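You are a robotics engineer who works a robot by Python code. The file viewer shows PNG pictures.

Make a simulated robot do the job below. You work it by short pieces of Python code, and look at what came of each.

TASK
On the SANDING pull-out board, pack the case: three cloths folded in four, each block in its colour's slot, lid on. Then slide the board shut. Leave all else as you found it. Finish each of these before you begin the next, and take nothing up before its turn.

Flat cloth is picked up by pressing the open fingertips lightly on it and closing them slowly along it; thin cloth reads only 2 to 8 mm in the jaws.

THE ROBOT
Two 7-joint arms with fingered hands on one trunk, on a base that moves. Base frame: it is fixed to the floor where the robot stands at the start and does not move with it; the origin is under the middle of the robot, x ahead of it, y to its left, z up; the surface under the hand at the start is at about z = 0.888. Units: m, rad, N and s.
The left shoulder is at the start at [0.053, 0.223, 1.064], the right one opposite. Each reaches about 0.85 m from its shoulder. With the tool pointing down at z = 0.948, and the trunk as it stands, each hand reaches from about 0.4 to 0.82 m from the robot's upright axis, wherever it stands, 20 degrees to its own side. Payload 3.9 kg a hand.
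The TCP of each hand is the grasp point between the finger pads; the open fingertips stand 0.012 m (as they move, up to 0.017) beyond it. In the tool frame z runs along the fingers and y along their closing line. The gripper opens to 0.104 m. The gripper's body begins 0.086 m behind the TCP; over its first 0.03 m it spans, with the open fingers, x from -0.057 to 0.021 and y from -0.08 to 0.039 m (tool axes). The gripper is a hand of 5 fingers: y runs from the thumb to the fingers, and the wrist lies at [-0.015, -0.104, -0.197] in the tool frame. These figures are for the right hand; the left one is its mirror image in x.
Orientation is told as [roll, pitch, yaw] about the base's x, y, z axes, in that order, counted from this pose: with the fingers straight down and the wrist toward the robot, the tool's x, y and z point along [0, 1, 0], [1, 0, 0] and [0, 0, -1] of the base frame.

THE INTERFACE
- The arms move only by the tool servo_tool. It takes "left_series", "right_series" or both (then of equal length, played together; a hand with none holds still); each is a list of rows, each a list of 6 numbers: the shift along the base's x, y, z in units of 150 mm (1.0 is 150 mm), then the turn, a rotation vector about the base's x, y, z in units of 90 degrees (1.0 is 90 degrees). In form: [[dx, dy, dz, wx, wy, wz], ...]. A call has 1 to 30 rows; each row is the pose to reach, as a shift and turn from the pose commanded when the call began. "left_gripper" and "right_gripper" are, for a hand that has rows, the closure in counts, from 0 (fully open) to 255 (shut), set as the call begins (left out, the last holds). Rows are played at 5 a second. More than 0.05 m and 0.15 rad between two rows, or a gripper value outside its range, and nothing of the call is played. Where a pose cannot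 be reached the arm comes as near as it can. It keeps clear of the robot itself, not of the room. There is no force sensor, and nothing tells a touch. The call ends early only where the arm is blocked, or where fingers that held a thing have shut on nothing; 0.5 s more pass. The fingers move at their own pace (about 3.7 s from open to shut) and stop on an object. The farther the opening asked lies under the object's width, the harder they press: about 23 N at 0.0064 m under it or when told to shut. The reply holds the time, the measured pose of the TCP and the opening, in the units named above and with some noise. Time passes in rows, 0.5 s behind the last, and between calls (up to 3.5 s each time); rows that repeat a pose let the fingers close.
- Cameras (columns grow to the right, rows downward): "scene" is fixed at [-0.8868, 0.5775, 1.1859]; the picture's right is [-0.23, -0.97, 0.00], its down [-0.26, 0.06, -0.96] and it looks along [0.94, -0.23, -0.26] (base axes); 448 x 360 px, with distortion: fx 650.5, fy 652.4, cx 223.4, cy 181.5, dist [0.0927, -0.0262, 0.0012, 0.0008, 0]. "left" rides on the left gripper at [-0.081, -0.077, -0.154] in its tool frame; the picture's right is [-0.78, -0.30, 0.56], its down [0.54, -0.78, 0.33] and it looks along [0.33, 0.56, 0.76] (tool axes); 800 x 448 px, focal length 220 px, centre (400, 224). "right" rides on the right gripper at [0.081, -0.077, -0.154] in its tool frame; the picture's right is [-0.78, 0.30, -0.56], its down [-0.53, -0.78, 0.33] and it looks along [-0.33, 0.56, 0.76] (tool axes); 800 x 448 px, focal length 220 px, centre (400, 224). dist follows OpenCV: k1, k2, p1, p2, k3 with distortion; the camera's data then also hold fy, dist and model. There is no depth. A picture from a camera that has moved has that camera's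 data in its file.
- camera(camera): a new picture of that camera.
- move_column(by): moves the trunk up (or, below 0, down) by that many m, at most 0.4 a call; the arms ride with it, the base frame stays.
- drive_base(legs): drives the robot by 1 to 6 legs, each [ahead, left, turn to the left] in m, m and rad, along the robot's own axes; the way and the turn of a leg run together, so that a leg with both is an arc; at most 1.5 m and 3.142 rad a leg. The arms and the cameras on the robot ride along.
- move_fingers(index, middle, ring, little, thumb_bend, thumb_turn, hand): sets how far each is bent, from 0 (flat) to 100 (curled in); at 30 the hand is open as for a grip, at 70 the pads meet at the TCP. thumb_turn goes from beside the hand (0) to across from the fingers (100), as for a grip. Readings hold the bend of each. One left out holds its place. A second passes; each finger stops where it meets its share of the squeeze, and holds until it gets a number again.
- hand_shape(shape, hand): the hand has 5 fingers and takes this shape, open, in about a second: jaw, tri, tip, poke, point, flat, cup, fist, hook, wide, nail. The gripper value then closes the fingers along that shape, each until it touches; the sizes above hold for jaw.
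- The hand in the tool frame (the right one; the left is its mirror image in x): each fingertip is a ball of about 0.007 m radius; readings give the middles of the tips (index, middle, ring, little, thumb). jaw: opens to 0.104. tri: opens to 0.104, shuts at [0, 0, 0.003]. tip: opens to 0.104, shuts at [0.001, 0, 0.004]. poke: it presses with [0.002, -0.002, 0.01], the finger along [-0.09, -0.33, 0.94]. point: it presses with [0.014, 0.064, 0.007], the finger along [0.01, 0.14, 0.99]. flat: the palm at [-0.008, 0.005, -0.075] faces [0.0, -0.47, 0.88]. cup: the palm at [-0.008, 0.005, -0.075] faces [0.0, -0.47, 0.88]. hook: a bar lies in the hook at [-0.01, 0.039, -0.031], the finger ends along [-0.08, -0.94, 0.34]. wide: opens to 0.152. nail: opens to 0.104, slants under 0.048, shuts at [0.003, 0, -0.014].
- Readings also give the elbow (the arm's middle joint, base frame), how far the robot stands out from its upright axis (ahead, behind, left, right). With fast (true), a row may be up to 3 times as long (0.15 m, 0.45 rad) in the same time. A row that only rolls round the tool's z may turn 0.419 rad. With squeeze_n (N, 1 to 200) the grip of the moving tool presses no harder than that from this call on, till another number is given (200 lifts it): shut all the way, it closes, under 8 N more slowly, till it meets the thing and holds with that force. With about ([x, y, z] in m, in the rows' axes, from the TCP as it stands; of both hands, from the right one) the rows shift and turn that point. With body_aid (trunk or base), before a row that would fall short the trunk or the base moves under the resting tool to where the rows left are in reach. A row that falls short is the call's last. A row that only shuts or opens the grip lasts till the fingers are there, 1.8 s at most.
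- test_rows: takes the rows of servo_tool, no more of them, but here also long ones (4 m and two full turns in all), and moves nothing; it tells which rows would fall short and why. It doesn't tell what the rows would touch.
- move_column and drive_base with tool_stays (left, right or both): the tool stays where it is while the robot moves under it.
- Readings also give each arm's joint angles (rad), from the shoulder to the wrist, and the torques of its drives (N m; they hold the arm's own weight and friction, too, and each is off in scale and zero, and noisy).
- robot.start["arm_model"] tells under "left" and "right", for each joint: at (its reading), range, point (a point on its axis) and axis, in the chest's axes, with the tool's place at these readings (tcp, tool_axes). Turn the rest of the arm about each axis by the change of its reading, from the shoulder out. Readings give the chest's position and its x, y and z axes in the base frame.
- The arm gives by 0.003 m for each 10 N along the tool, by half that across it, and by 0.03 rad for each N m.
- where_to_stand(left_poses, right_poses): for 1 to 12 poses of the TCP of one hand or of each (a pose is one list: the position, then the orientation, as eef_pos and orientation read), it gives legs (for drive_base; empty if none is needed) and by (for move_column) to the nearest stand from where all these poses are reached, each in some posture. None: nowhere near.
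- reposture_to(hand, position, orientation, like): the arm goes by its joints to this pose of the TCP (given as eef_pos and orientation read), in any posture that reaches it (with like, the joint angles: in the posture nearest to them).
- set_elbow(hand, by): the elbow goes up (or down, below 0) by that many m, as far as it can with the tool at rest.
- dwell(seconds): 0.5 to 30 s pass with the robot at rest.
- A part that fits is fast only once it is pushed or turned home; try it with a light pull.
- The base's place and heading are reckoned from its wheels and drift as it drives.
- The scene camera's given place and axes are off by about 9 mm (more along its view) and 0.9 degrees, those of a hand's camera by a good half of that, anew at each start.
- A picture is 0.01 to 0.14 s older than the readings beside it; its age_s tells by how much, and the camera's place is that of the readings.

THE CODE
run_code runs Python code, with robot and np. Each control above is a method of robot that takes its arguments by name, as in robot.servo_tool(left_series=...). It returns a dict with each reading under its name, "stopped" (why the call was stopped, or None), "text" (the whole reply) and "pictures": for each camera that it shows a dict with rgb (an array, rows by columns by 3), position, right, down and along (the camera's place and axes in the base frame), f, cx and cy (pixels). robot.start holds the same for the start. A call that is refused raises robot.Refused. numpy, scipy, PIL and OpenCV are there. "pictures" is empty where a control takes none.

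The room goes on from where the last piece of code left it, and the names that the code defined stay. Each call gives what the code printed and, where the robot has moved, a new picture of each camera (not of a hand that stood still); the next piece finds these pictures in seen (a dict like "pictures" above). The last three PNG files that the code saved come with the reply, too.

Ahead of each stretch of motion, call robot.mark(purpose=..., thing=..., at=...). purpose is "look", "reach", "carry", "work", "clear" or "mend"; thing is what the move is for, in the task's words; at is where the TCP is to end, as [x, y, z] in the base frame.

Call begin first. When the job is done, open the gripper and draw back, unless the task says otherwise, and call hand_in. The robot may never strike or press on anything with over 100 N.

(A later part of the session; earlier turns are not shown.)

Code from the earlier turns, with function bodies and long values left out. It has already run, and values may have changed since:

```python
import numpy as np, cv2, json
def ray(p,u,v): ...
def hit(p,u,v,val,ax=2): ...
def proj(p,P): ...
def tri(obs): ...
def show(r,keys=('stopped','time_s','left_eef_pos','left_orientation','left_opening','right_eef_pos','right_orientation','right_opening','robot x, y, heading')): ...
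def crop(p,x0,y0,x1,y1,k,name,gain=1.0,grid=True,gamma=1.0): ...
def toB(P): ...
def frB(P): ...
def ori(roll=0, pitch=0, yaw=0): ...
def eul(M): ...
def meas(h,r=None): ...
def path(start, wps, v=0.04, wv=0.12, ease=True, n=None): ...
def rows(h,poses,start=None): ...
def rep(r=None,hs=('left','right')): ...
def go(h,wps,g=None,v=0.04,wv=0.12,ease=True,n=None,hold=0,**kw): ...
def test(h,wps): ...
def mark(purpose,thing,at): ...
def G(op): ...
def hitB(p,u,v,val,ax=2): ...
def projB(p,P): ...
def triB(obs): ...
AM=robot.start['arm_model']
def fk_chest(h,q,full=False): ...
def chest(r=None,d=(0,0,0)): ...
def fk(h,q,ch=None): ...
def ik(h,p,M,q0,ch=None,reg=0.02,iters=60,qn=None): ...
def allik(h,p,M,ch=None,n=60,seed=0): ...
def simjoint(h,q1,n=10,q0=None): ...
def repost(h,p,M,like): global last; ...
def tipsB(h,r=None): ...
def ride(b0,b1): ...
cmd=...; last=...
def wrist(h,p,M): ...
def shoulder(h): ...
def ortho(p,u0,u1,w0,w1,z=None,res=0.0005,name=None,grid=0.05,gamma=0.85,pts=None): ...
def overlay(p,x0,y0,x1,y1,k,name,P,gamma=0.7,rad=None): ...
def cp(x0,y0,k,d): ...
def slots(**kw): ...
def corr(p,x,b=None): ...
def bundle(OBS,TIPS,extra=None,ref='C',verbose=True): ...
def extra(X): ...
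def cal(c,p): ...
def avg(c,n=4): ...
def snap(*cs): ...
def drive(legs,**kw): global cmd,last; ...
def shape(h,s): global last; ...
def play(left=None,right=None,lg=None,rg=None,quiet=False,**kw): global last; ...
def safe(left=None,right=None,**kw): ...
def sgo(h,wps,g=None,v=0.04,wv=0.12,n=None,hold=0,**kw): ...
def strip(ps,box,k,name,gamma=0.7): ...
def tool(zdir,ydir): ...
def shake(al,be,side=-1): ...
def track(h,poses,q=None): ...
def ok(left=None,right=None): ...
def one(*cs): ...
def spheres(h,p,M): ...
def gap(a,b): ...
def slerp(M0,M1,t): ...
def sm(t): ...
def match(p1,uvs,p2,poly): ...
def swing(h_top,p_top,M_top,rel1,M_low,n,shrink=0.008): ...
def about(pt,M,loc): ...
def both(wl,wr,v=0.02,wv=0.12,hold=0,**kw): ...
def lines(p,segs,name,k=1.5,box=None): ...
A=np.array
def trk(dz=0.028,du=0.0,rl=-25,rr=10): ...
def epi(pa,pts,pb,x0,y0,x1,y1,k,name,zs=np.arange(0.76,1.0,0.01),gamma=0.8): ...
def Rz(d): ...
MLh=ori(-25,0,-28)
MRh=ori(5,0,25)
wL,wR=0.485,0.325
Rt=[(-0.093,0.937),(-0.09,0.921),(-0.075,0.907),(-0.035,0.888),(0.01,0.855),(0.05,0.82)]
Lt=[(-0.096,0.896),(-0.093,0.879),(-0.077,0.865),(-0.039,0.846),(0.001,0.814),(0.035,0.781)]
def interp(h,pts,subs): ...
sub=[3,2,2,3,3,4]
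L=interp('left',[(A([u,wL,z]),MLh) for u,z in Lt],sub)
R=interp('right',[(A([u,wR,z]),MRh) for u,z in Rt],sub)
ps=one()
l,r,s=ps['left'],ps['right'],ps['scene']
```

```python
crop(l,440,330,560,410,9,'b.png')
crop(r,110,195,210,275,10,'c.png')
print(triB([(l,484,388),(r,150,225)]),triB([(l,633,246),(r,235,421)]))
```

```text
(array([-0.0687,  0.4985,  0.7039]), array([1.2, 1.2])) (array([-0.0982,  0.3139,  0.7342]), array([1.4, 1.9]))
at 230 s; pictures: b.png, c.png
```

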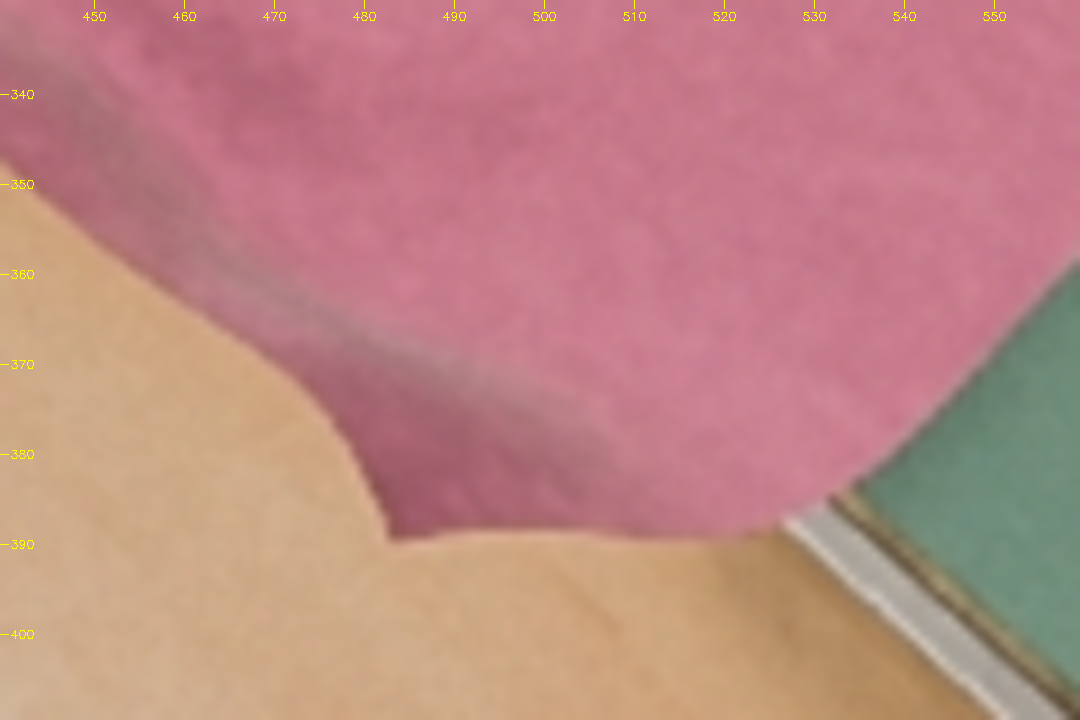

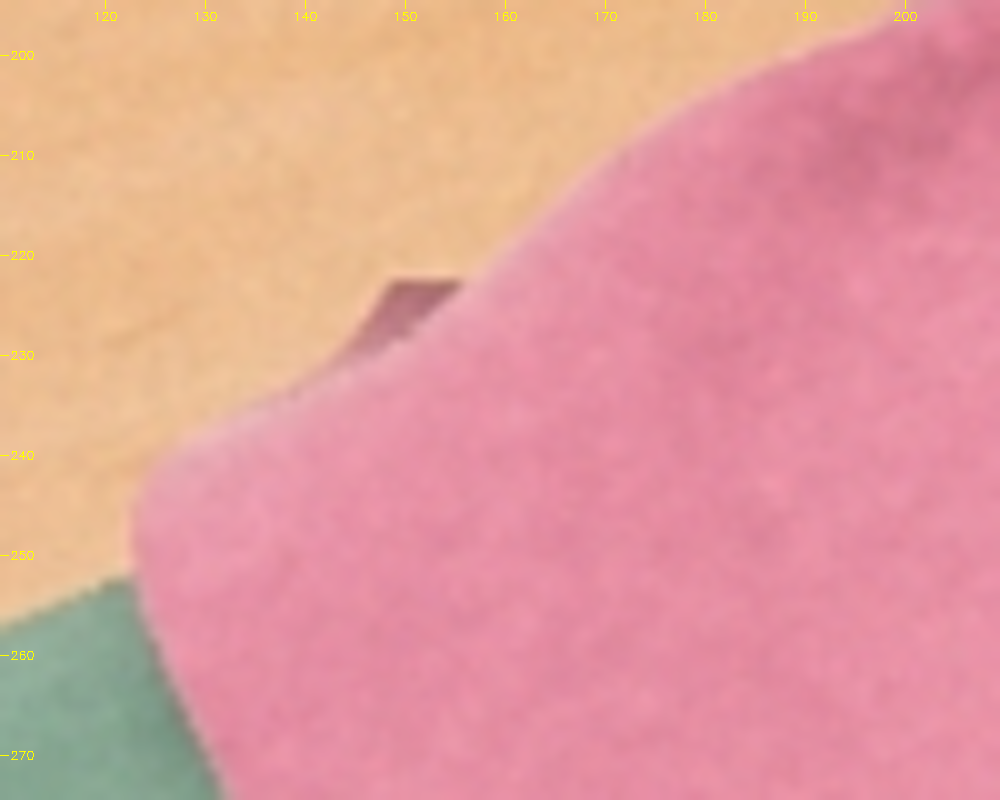

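```python
Rt=[(0.03,0.326,0.817,-3),(-0.01,0.328,0.805,-8),(-0.048,0.330,0.781,-14),(-0.077,0.331,0.754,-20)]
Lt=[(0.028,0.486,0.779,-2),(0.012,0.487,0.771,-5),(-0.012,0.488,0.761,-9),(-0.035,0.489,0.752,-13)]
sub=[2,3,3,3]
L=interp('left',[(A([u,w,z]),ori(-25,p,-28)) for u,w,z,p in Lt],sub);R=interp('right',[(A([u,w,z]),ori(5,p,25)) for u,w,z,p in Rt],sub)
print([np.linalg.norm(a[0]-b[0]).round(3) for a,b in zip(L,R)])
# clearance of the right hand over the blocks
for X in R[-3:]:
    S_,r_=spheres('right',*X);print((S_[:,2]-r_).round(3),S_[:,0].round(2))
mark('work','pink cloth',R[-1][0])
safe(left=L,right=R)
ps=one();l,r,s=ps['left'],ps['right'],ps['scene']
crop(l,300,70,600,380,3,'b.png')
crop(r,200,70,520,340,3,'c.png')
ortho(r,-0.16,0.08,0.25,0.56,z=0.738,name='a.png',grid=0.05)
```

```text
[np.float64(0.165), np.float64(0.164), np.float64(0.164), np.float64(0.164), np.float64(0.164), np.float64(0.164), np.float64(0.163), np.float64(0.163), np.float64(0.163), np.float64(0.163), np.float64(0.163)]
[0.763 0.793 0.783 0.808 0.811 0.821 0.851 0.876 0.877 0.888] [-0.06 -0.05 -0.09 -0.05 -0.11 -0.09 -0.13 -0.18 -0.19 -0.17]
[0.754 0.784 0.772 0.799 0.8   0.81  0.839 0.861 0.864 0.875] [-0.07 -0.06 -0.1  -0.06 -0.12 -0.1  -0.15 -0.2  -0.21 -0.18]
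[0.745 0.776 0.762 0.79  0.789 0.799 0.826 0.847 0.85  0.862] [-0.08 -0.07 -0.11 -0.07 -0.13 -0.11 -0.16 -0.21 -0.22 -0.2 ]
t 232.8 stopped: None
  left [-0.0355  0.4892  0.7524] [-24.6 -13.1 -27.9] open 0.0 err [-0.5  0.2  0.4] elbow [-0.383  0.688  1.035] 
     q [1.29, 1.408, -1.609, 1.637, 2.606, -0.572, -0.965] tq [13.49, 4.02, 8.44, 0.69, 0.5, 0.01, 0.02]
  right [-0.0768  0.3318  0.7535] [  5.  -19.7  25. ] open 0.0 err [ 0.2  0.8 -0.5] elbow [-0.141 -0.057  0.963] 
     q [1.415, -0.01, -1.84, 1.801, 0.19, -1.3, 1.707] tq [10.69, -1.88, 4.59, 2.11, -1.02, 0.03, -0.16]
at 233 s; pictures: scene, right, left, b.png, c.png, a.png
```

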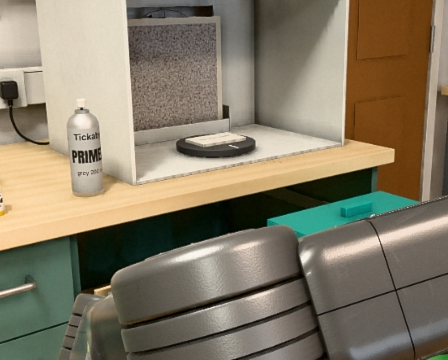

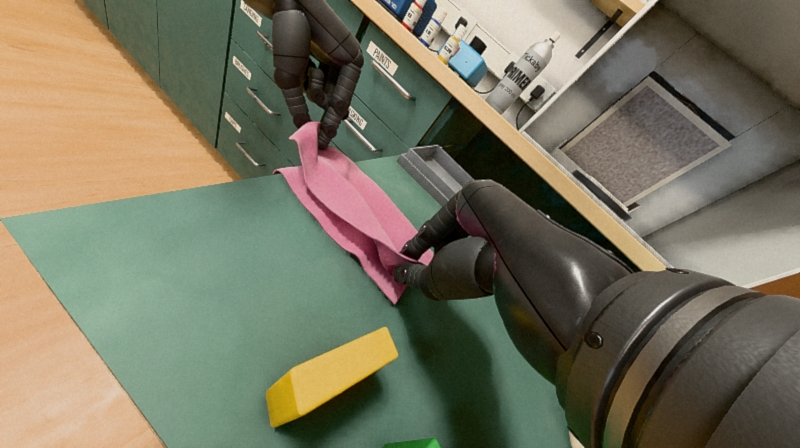

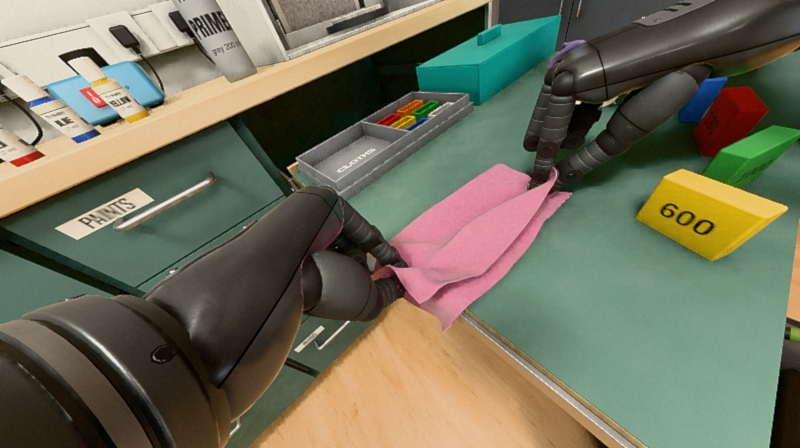

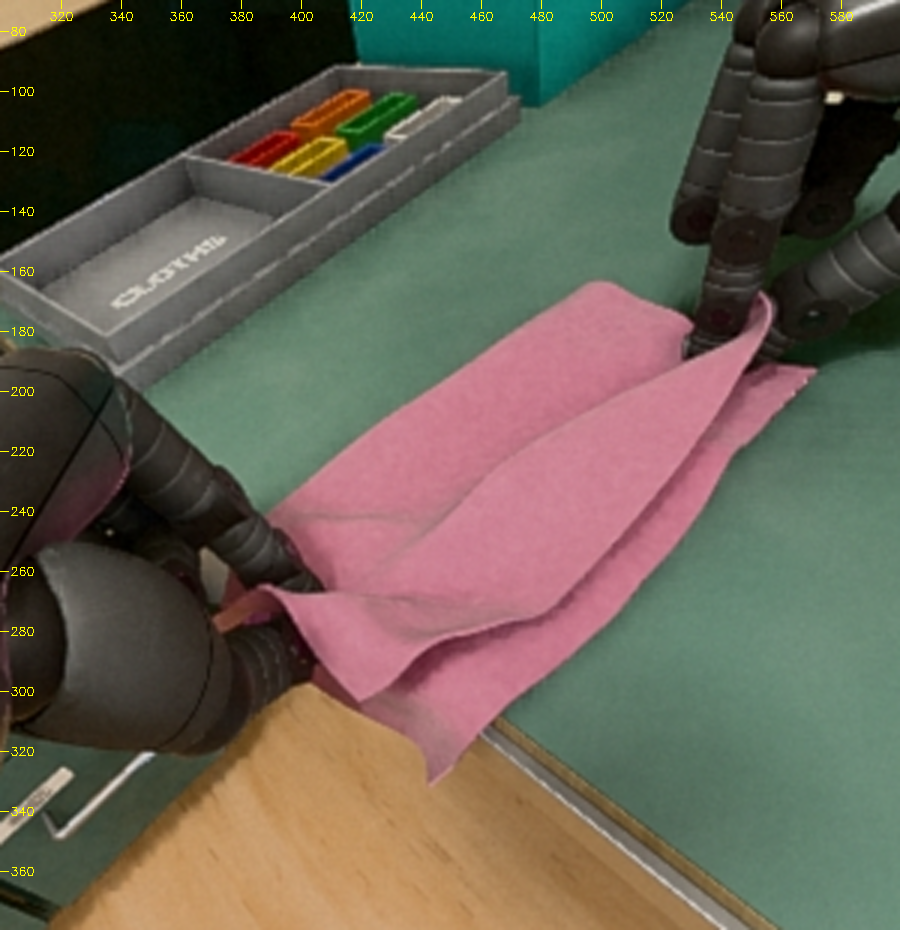

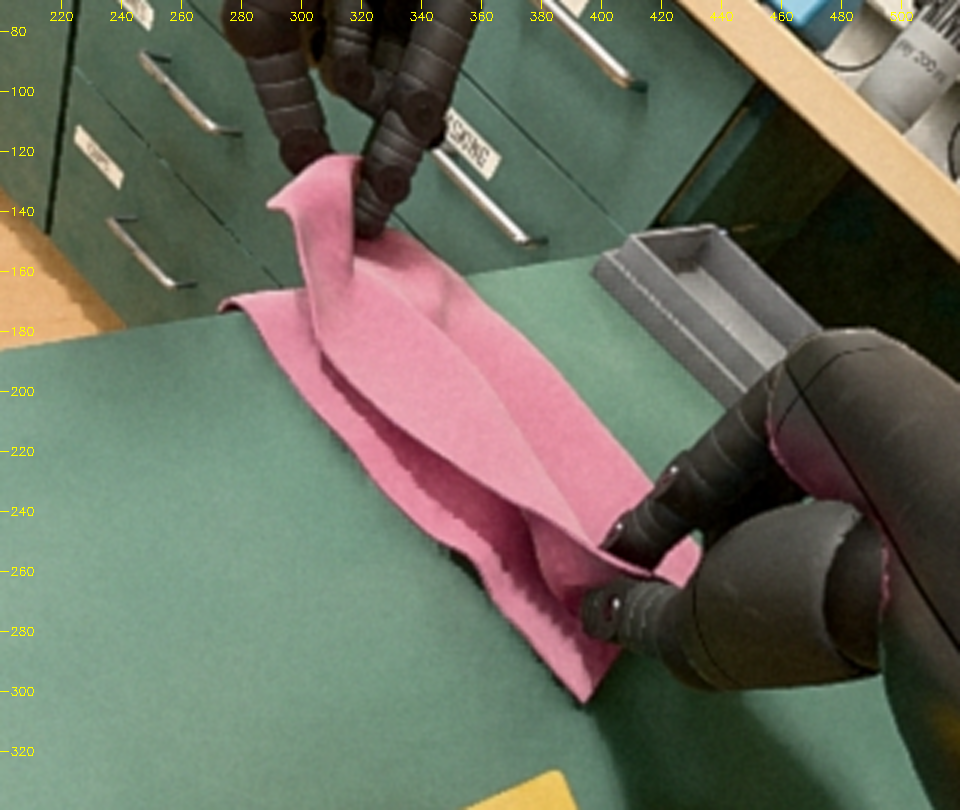

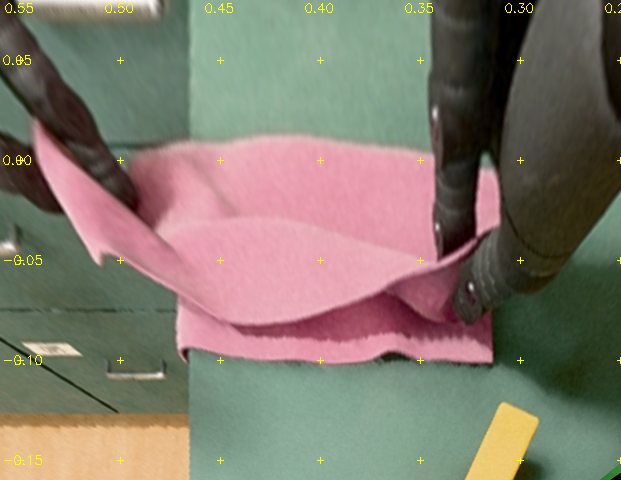

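```python
mark('clear','pink cloth',[-0.10,0.30,0.82])
pL,ML=cmd['left'];pR,MR=cmd['right']
L=[(pL+A([-0.006,0,-0.003]),ML)]*1+[(pL+A([-0.008,0.002,-0.004]),ML)]*4
R=[(pR+A([-0.003,0,-0.002]),MR)]*1+[(pR+A([-0.004,0,-0.003]),MR)]*4
L+=path(L[-1],[(pL+A([-0.035,0.03,0.004]),ori(-20,-16,-38)),(A([-0.06,0.555,0.775]),ori(-8,-25,-65))],0.016,0.12,n=8)
R+=path(R[-1],[(pR+A([-0.03,-0.008,0.018]),MR),(A([-0.10,0.30,0.82]),ori(10,-15,25))],0.016,0.12,n=8)
safe(left=L,right=R,lg=G(0.034),rg=G(0.03))
ps=snap('left','right');l,r=ps['left'],ps['right']
crop(l,330,70,660,380,3,'b.png')
crop(r,200,70,520,340,3,'c.png')
ortho(r,-0.16,0.08,0.25,0.56,z=0.738,name='a.png',grid=0.05)
```

```text
t 236.0 stopped: None
  left [-0.0608  0.554   0.7751] [ -7.8 -24.9 -64.9] open 0.0359 err [-0.8 -1.   0.1] elbow [-0.373  0.685  1.032] 
     q [1.279, 1.372, -1.555, 1.286, 2.796, -1.19, -1.723] tq [13.37, 5.33, 8.41, 0.5, 0.8, -0.15, 0.0]
  right [-0.0995  0.3007  0.8199] [ 10. -15.  25.] open 0.03 err [ 0.5  0.7 -0.1] elbow [-0.132 -0.1    0.998] 
     q [1.513, 0.124, -1.7, 2.026, 0.403, -1.332, 1.66] tq [11.03, -1.05, 4.33, 1.52, -1.03, 0.04, -0.08]
at 236 s; pictures: scene, right, left, b.png, c.png, a.png
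```

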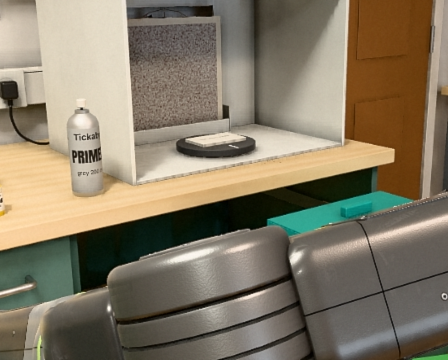

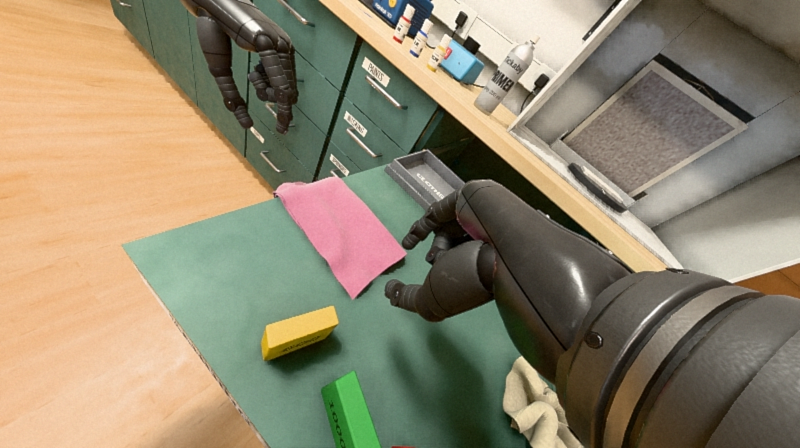

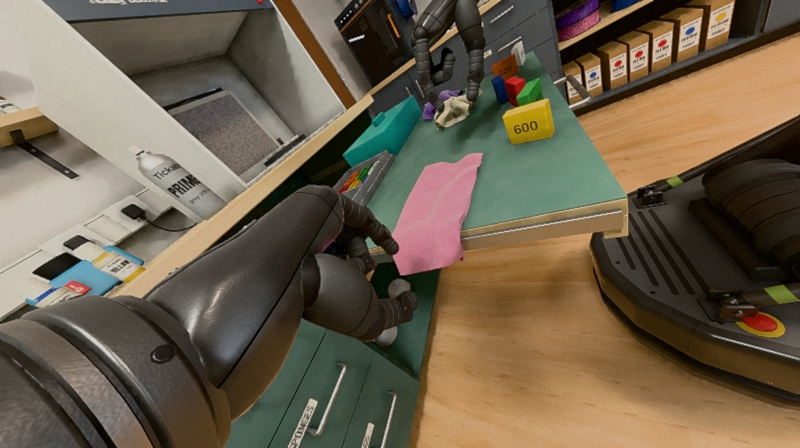

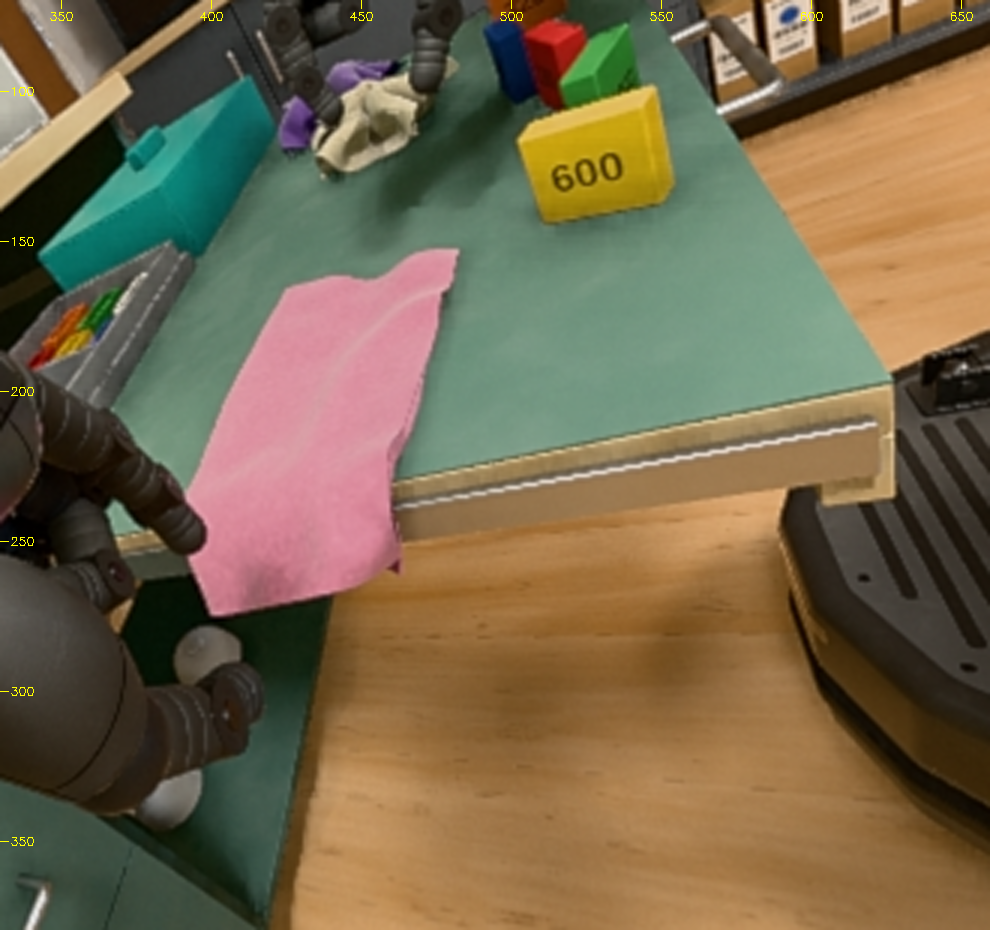

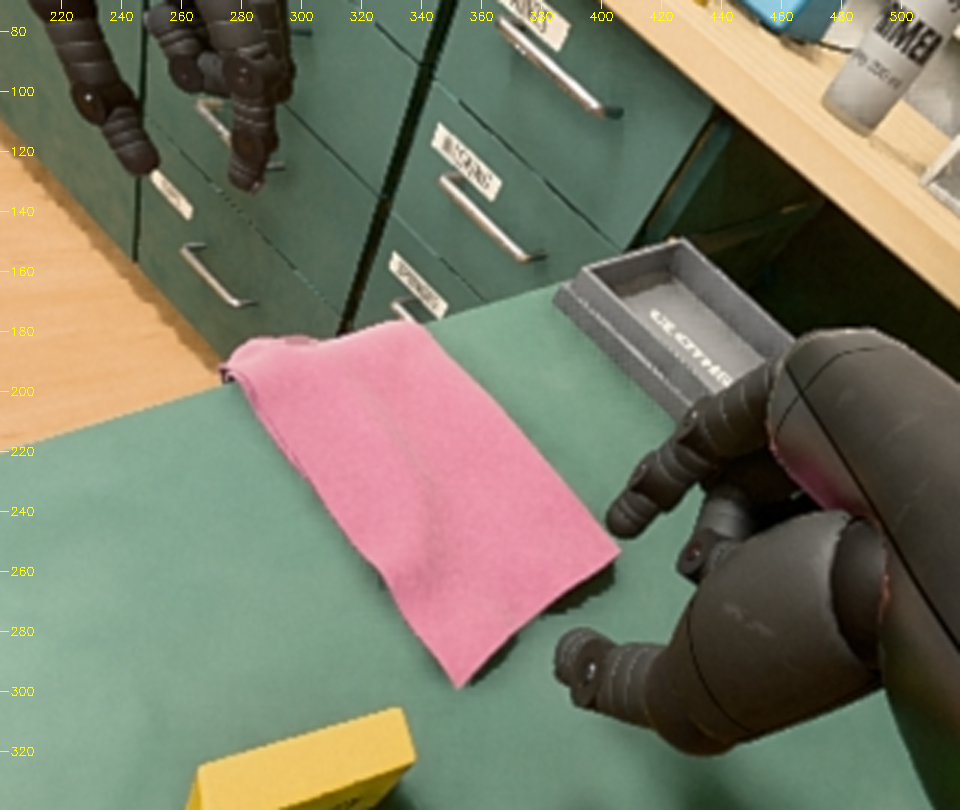

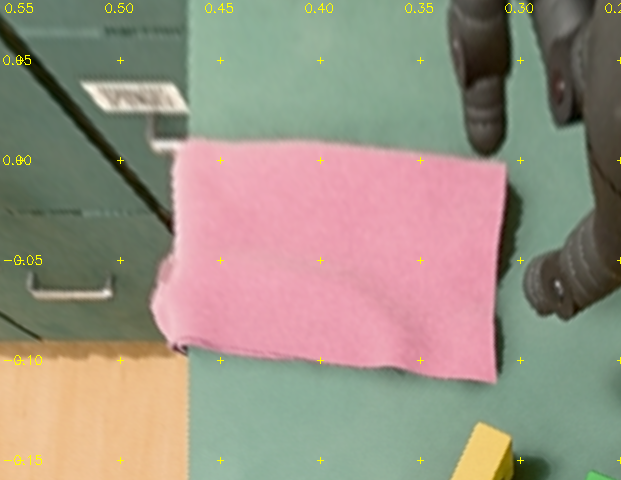

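```python
crop(l,370,190,490,300,9,'b.png')
print(l['position'],toB(l['position']))
for uv in [(400.5,274),(435,269),(463,260),(462,250)]:
    print(uv,[hitB(l,*uv,w,1).round(3) for w in (0.49,0.50,0.51)])
for uv in [(520,219.5),(520,224.5),(520,230),(520,243)]:
    print(uv,[hitB(l,*uv,w,1).round(3) for w in (0.472,0.482)])
print(triB([(l,482,153),(r,352,299)]),triB([(l,425,166),(r,406,253)]))
print(projB(r,[[-0.04,0.50,0.705],[-0.04,0.505,0.715],[0.0,0.505,0.715]]))
```

```text
[-0.3881  0.5458  0.8923] [-0.1736  0.6469  0.8923]
(400.5, 274) [array([0.014, 0.49 , 0.69 ]), array([0.002, 0.5  , 0.703]), array([-0.01 ,  0.51 ,  0.716])]
(435, 269) [array([-0.042,  0.49 ,  0.693]), array([-0.05 ,  0.5  ,  0.706]), array([-0.059,  0.51 ,  0.719])]
(463, 260) [array([-0.083,  0.49 ,  0.704]), array([-0.089,  0.5  ,  0.716]), array([-0.094,  0.51 ,  0.728])]
(462, 250) [array([-0.088,  0.49 ,  0.721]), array([-0.094,  0.5  ,  0.732]), array([-0.099,  0.51 ,  0.742])]
(520, 219.5) [array([-0.148,  0.472,  0.731]), array([-0.15 ,  0.482,  0.74 ])]
(520, 224.5) [array([-0.147,  0.472,  0.725]), array([-0.148,  0.482,  0.734])]
(520, 230) [array([-0.145,  0.472,  0.717]), array([-0.147,  0.482,  0.727])]
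(520, 243) [array([-0.141,  0.472,  0.699]), array([-0.143,  0.482,  0.71 ])]
(array([-0.1082,  0.3127,  0.7343]), array([0.6, 0.8])) (array([-0.013 ,  0.3078,  0.7482]), array([0., 0.]))
[[294.1128 186.2725]
 [293.142  179.2719]
 [314.935  173.6959]]
at 236 s; pictures: b.png
```

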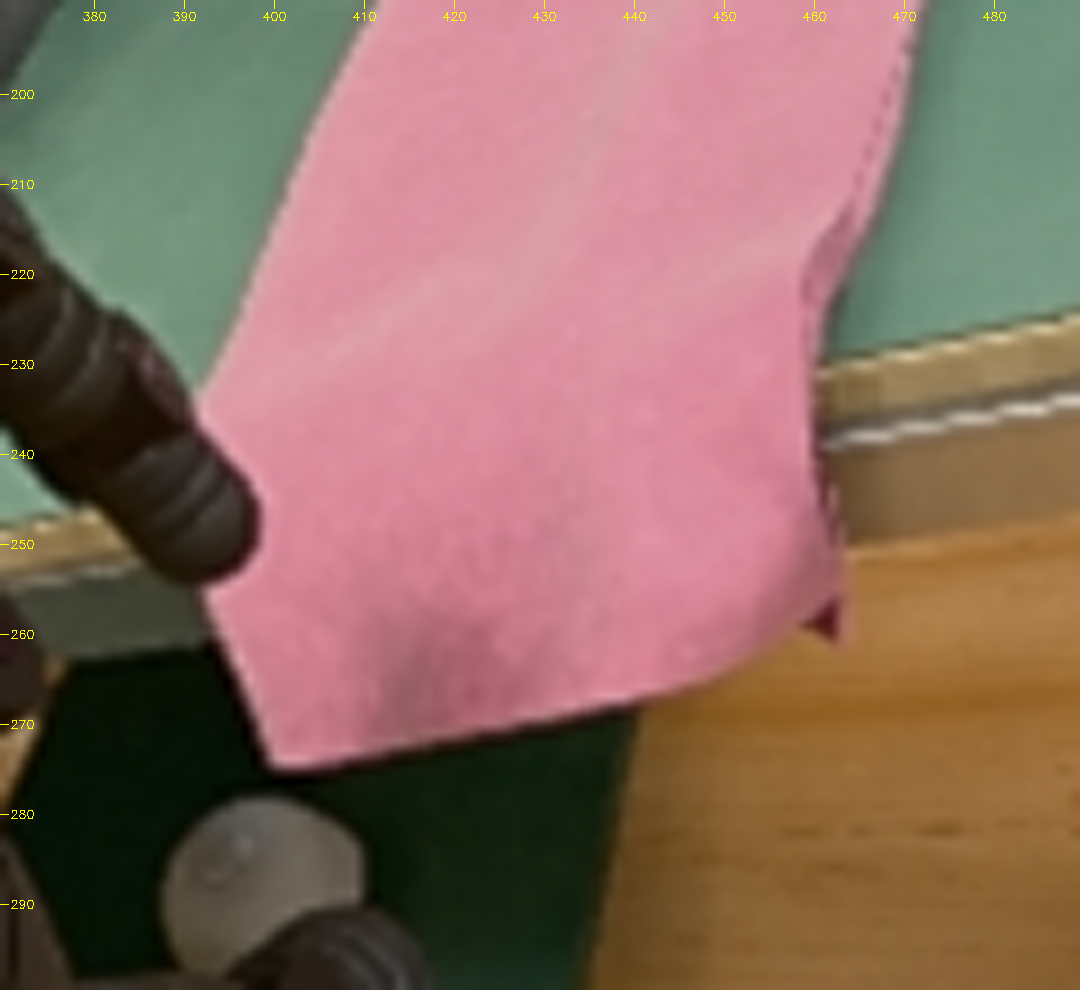

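```python
qL=np.array(last['left_joint angles']);lo,hi=np.array(AM['left']['range']).T
print(lo,hi)
def marg(q): return round(float(min((q-lo).min(),(hi-q).min())),2)
for name,p,M in [('P40/-65',[-0.045,0.475,0.715],ori(0,-40,-65)),('P50/-65',[-0.045,0.475,0.715],ori(0,-50,-65)),('P50/-80',[-0.045,0.475,0.715],ori(0,-50,-80)),('P60/-65',[-0.045,0.475,0.715],ori(0,-60,-65)),
   ('top',[-0.045,0.42,0.83],ori(0,0,-90)),('end',[-0.055,0.335,0.76],ori(0,25,-90)),('end75',[-0.055,0.335,0.76],ori(0,25,-75)),
   ('S',[-0.045,0.485,0.72],ori(0,70,90)),('S110',[-0.045,0.485,0.72],ori(0,70,110)),('Stop',[-0.045,0.42,0.83],ori(0,0,90)),('Send',[-0.055,0.335,0.76],ori(0,-25,90))]:
    s_=allik('left',A(p),M,n=30)
    print(name,len(s_),[(round(m,2),q.round(2).tolist()) for m,q,e in s_[:1]], 'tracked',(lambda q,e:(marg(q),e))(*track('left',path(cmd['left'],[(A(p),M)],n=10),qL.copy())))
```

```text
[-1.1519 -0.4014 -2.5656  0.0349 -2.8623 -2.0071 -3.002 ] [2.9671 2.5656 2.5656 2.5133 2.8623 2.0071 3.002 ]
P40/-65 16 [(np.float64(0.95), [0.4, 1.13, -0.62, 1.33, -0.41, 1.06, 1.23])] tracked (0.03, np.float64(0.0001))
P50/-65 15 [(np.float64(0.82), [0.64, 1.15, -1.07, 1.19, 0.02, 1.19, 0.93])] tracked (0.03, np.float64(0.0001))
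P50/-80 11 [(np.float64(0.48), [1.07, 1.01, -1.63, 0.89, 0.11, 1.53, 0.88])] tracked (0.03, np.float64(0.0002))
P60/-65 14 [(np.float64(0.63), [0.48, 1.0, -0.78, 1.03, -0.05, 1.37, 0.95])] tracked (0.03, np.float64(0.0002))
top 18 [(np.float64(0.83), [1.69, 1.16, -1.66, 1.68, -1.0, 1.17, 1.94])] tracked (0.74, np.float64(0.0))
end 12 [(np.float64(0.41), [1.11, 0.74, -1.03, 1.82, -1.85, 1.6, 2.51])] tracked (0.69, np.float64(0.0))
end75 11 [(np.float64(0.3), [0.96, 0.67, -0.82, 1.83, 1.14, -1.71, -0.43])] tracked (0.68, np.float64(0.0))
S 22 [(np.float64(0.8), [1.42, 1.23, -1.76, 1.41, -0.94, 1.06, -1.69])] tracked (0.54, np.float64(0.0))
S110 21 [(np.float64(0.88), [0.43, 1.24, -0.55, 1.64, -1.38, 1.07, -1.17])] tracked (0.64, np.float64(0.0))
Stop 10 [(np.float64(0.21), [2.01, 0.7, -2.08, 1.92, -1.72, 1.8, -0.41])] tracked (0.15, np.float64(0.0))
Send 2 [(np.float64(0.05), [1.81, 0.11, -2.27, 1.6, -1.61, 1.96, -0.12])] tracked (0.03, np.float64(0.0097))
at 236 s; pictures: none, as the robot has not moved
```

```python
MP=ori(0,-47,-74);y_=MP[:,1];z_=MP[:,2]
th0=A([-0.055,0.496,0.687])
t0=th0+0.0455*y_-0.002*z_
print(t0.round(3),(t0+0.0455*y_).round(3))
Lw=[(t0+A([-0.008,0.045,0.006]),MP),(t0+A([-0.003,0.018,0.0]),MP)]
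Rw=[(A([-0.07,0.17,0.85]),ori(15,-5,25))]
mark('reach','pink cloth',t0)
both(Lw,Rw,v=0.014,wv=0.08,hold=1,lg=G(0.077))
ps=one('left','right');l,r=ps['left'],ps['right']
T=tipsB('left');print(T.round(4))
overlay(l,330,170,530,370,5,'a.png',T[[0,4]],rad=0.007)
crop(r,200,70,450,300,4,'c.png')
```

```text
[-0.047  0.468  0.722] [-0.038  0.438  0.755]
t 238.9 stopped: None
  left [-0.0503  0.4848  0.7215] [  0.2 -46.9 -74.2] open 0.0761 err [-0.4 -0.8 -0.1] elbow [-0.366  0.644  0.911] 
     q [0.552, 1.045, -0.709, 1.089, 2.763, -1.379, -1.981] tq [14.2, 10.48, 7.07, 3.24, 1.01, -0.25, -0.03]
  right [-0.0699  0.1707  0.85  ] [15.  -4.9 24.9] open 0.03 err [0.1 0.7 0. ] elbow [-0.169 -0.243  1.04 ] 
     q [1.625, 0.583, -1.609, 2.164, 0.817, -1.065, 1.403] tq [10.67, 0.27, 4.62, 1.26, -0.71, 0.41, -0.18]
[[-0.0413  0.4525  0.7509]
 [-0.0516  0.5229  0.7514]
 [-0.0396  0.5347  0.7536]
 [-0.0304  0.544   0.7578]
 [-0.0582  0.5133  0.6847]]
at 239 s; pictures: scene, right, left, a.png, c.png
```

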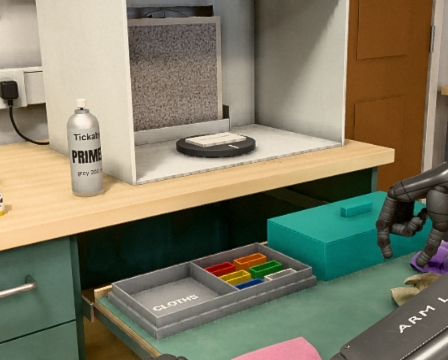

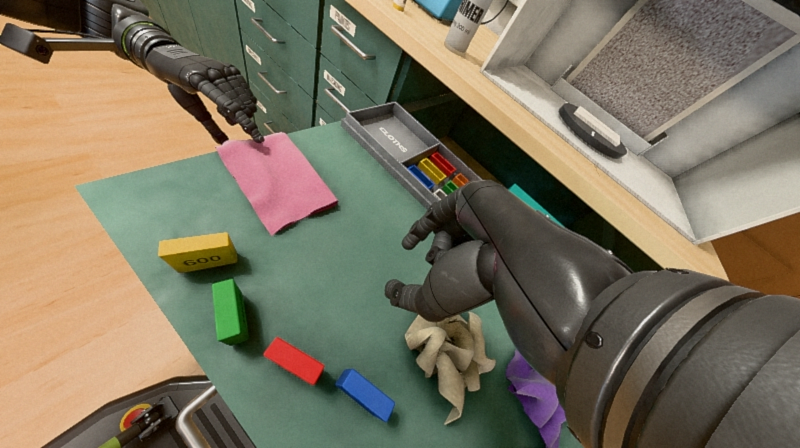

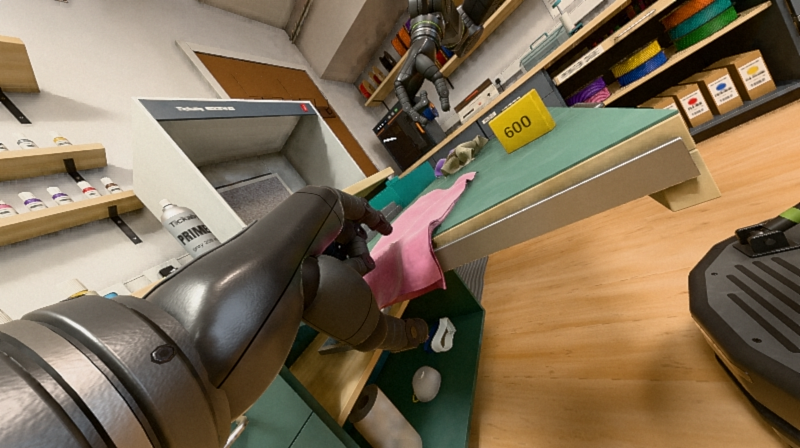

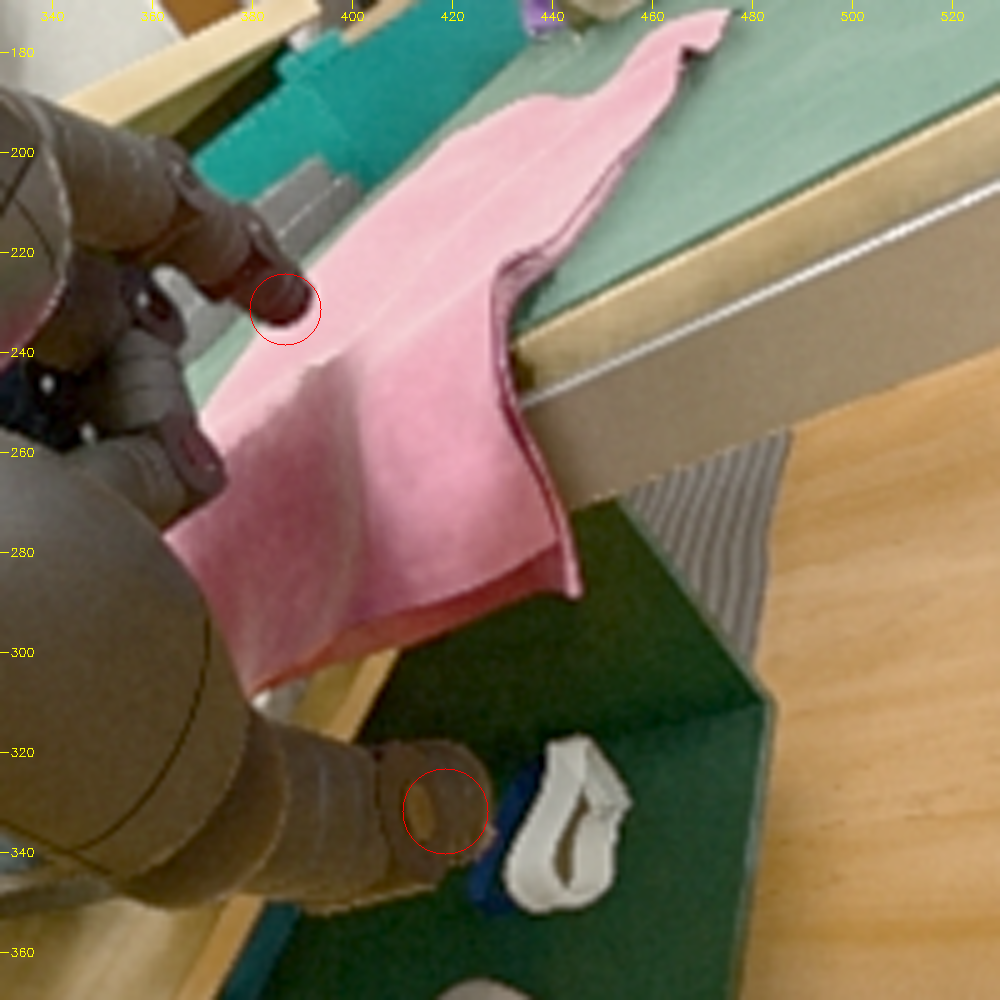

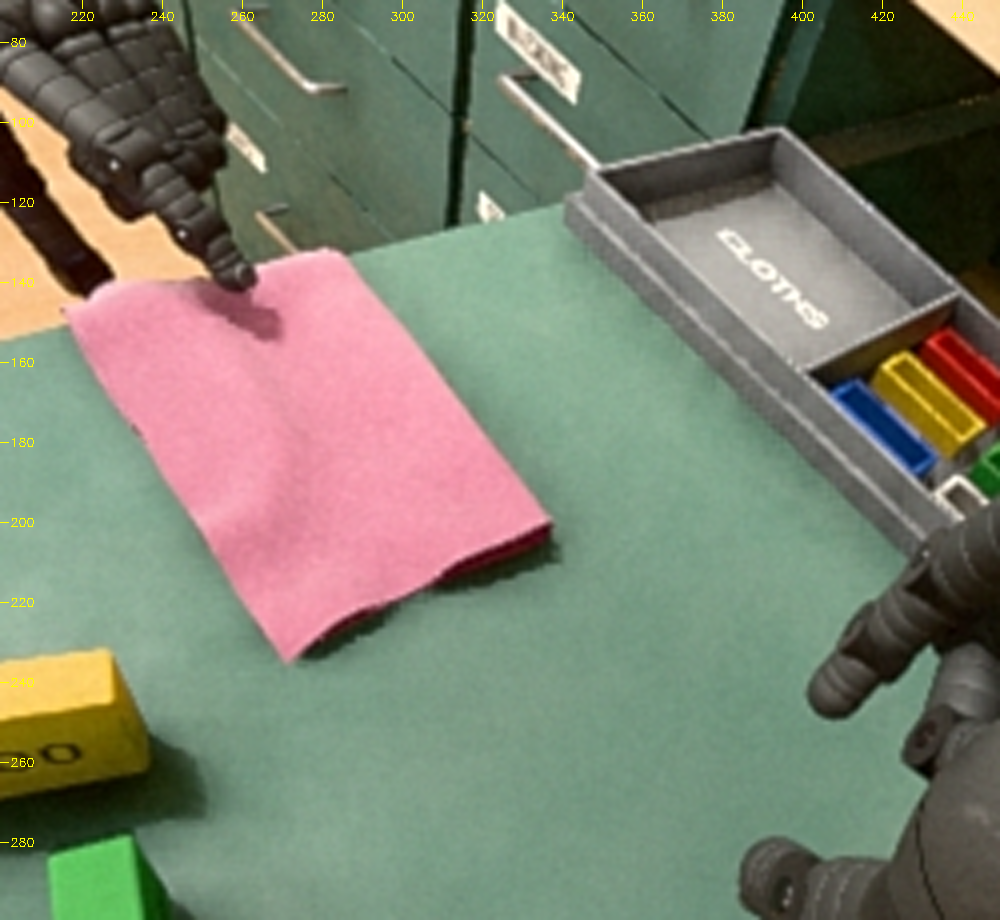

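```python
for uv in [(445,289),(380,308),(415,297),(440,278)]:
    print(uv,[hitB(l,*uv,w,1).round(3) for w in (0.48,0.485,0.49,0.495,0.50)])
for uv in [(520,201),(520,210),(520,213),(520,243)]:
    print(uv,[hitB(l,*uv,w,1).round(3) for w in (0.472,0.477,0.482)])
```

```text
(445, 289) [array([-0.076,  0.48 ,  0.69 ]), array([-0.08 ,  0.485,  0.693]), array([-0.083,  0.49 ,  0.697]), array([-0.087,  0.495,  0.7  ]), array([-0.091,  0.5  ,  0.703])]
(380, 308) [array([0.003, 0.48 , 0.692]), array([-0.003,  0.485,  0.696]), array([-0.01 ,  0.49 ,  0.699]), array([-0.016,  0.495,  0.702]), array([-0.023,  0.5  ,  0.705])]
(415, 297) [array([-0.044,  0.48 ,  0.692]), array([-0.049,  0.485,  0.695]), array([-0.054,  0.49 ,  0.698]), array([-0.059,  0.495,  0.701]), array([-0.064,  0.5  ,  0.704])]
(440, 278) [array([-0.078,  0.48 ,  0.701]), array([-0.082,  0.485,  0.704]), array([-0.086,  0.49 ,  0.706]), array([-0.089,  0.495,  0.709]), array([-0.093,  0.5  ,  0.712])]
(520, 201) [array([-0.154,  0.472,  0.726]), array([-0.155,  0.477,  0.728]), array([-0.156,  0.482,  0.73 ])]
(520, 210) [array([-0.152,  0.472,  0.721]), array([-0.153,  0.477,  0.723]), array([-0.153,  0.482,  0.725])]
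(520, 213) [array([-0.151,  0.472,  0.719]), array([-0.152,  0.477,  0.721]), array([-0.153,  0.482,  0.723])]
(520, 243) [array([-0.141,  0.472,  0.7  ]), array([-0.142,  0.477,  0.703]), array([-0.143,  0.482,  0.706])]
at 239 s; pictures: none, as the robot has not moved
```

```python
qL=np.array(last['left_joint angles'])
for pt,yw in [(-70,-70),(-78,-70),(-78,-60),(-85,-65),(-85,-55)]:
    M=ori(0,pt,yw);p=A([-0.05,0.472,0.679])+0.045*M[:,1]
    ps_=path(cmd['left'],[(p+A([0,0.03,0]),M),(p,M)],0.02,0.1)
    q,e=track('left',ps_,qL.copy());print(pt,yw,q,e,ok(left=ps_))
# thumb direction from the right camera
crop(r,130,50,280,160,8,'c.png')
print(tipsB('left')[4],projB(r,tipsB('left')[4]))
p,M=meas('left')
for zz in (-0.03,-0.06):
    print([ (yy,projB(r,p+M@A([0,yy,zz]))[0].round(0).tolist()) for yy in (-0.04,-0.05,-0.06,-0.07)])
```

```text
-70 -70 [ 0.46  0.76 -0.44  0.83  2.83 -1.64 -2.05] 0.0002 OK
-78 -70 [ 0.52  0.65 -0.35  0.63  2.8  -1.82 -2.05] 0.0 OK
-78 -60 [ 0.31  0.66 -0.19  0.88  2.83 -1.59 -2.09] 0.0001 OK
-85 -65 [ 0.49  0.59 -0.24  0.57  2.83 -1.87 -2.08] 0.0 OK
-85 -55 [ 0.29  0.56 -0.06  0.84  2.83 -1.65 -2.11] 0.0002 OK
[-0.0582  0.5133  0.6847] [[230.2178 150.5733]]
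[(-0.04, [216.0, 130.0]), (-0.05, [213.0, 132.0]), (-0.06, [211.0, 133.0]), (-0.07, [209.0, 135.0])]
[(-0.04, [199.0, 111.0]), (-0.05, [197.0, 113.0]), (-0.06, [195.0, 115.0]), (-0.07, [193.0, 116.0])]
at 239 s; pictures: scene, c.png
```

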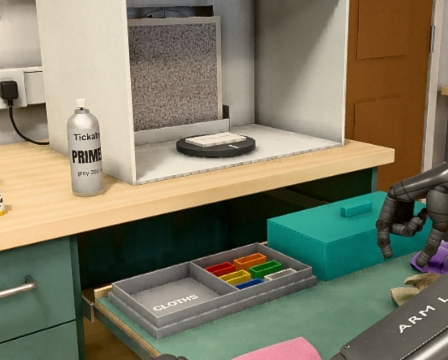

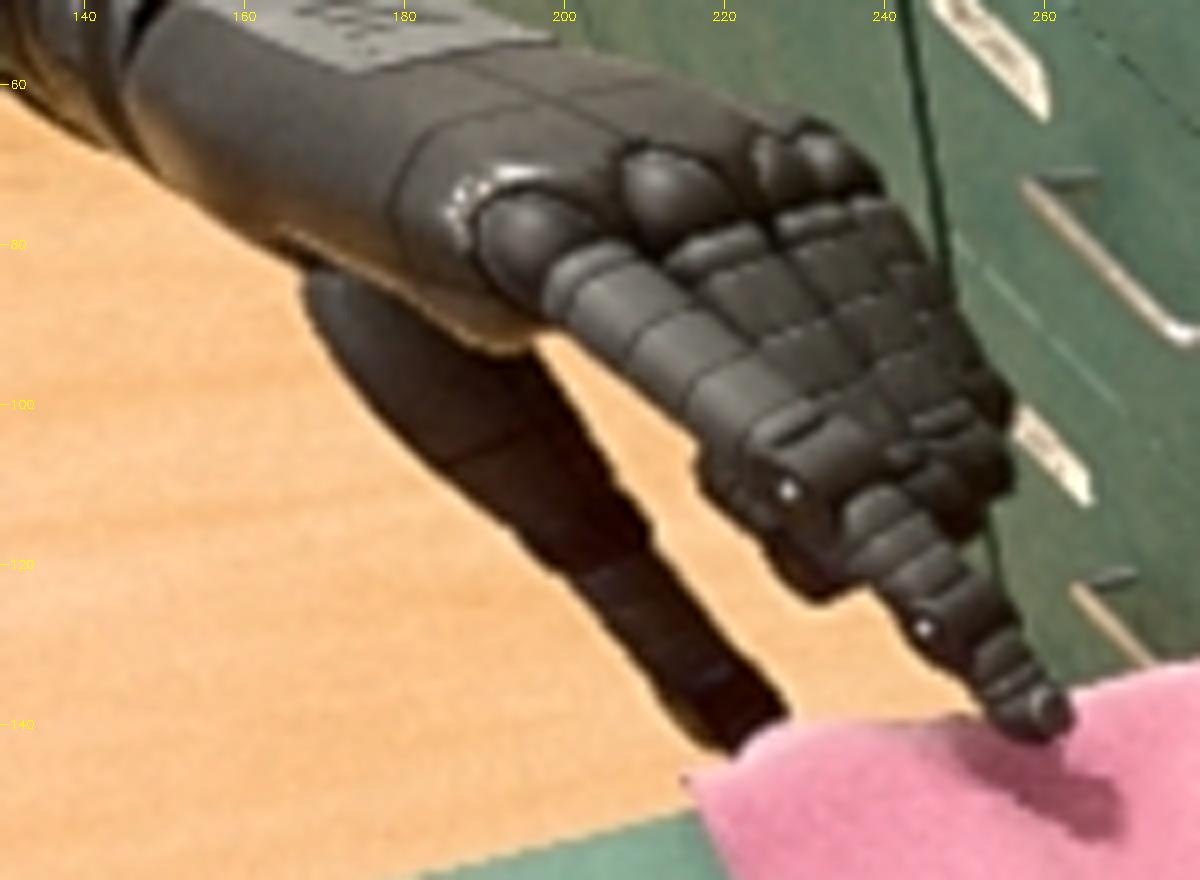

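```python
MP=ori(0,-82,-63);y_=MP[:,1];z_=MP[:,2]
def tcp_for_thumb(th,M,op): return A(th)+(op/2+0.0075)*M[:,1]-0.003*M[:,2]
op=0.076
Lw=[(tcp_for_thumb([-0.06,0.512,0.673],MP,op),MP)]
a=path(cmd['left'],Lw,0.015,0.11)
a+=path(a[-1],[(tcp_for_thumb([-0.05,0.470,0.673],MP,op),MP)],0.013,0.1)
mark('reach','pink cloth',a[-1][0])
safe(left=a+[a[-1]])
ps=one('left');l=ps['left']
T=tipsB('left');print(T.round(4))
overlay(l,330,170,530,370,5,'a.png',T[[0,4]],rad=0.007)
```

```text
t 241.7 stopped: None
  left [-0.0487  0.4661  0.7182] [ -0.5 -81.9 -62.4] open 0.0764 err [-0.2 -0.9 -0.3] elbow [-0.361  0.531  0.795] 
     q [0.391, 0.522, 0.059, 0.73, 2.583, -1.784, -1.988] tq [13.59, 7.13, 3.76, 6.5, 0.77, -0.34, 0.06]
[[-0.044   0.4566  0.7615]
 [-0.0621  0.5125  0.7215]
 [-0.0525  0.5263  0.7186]
 [-0.0458  0.5382  0.7183]
 [-0.0501  0.469   0.6711]]
at 242 s; pictures: scene, left, a.png
```

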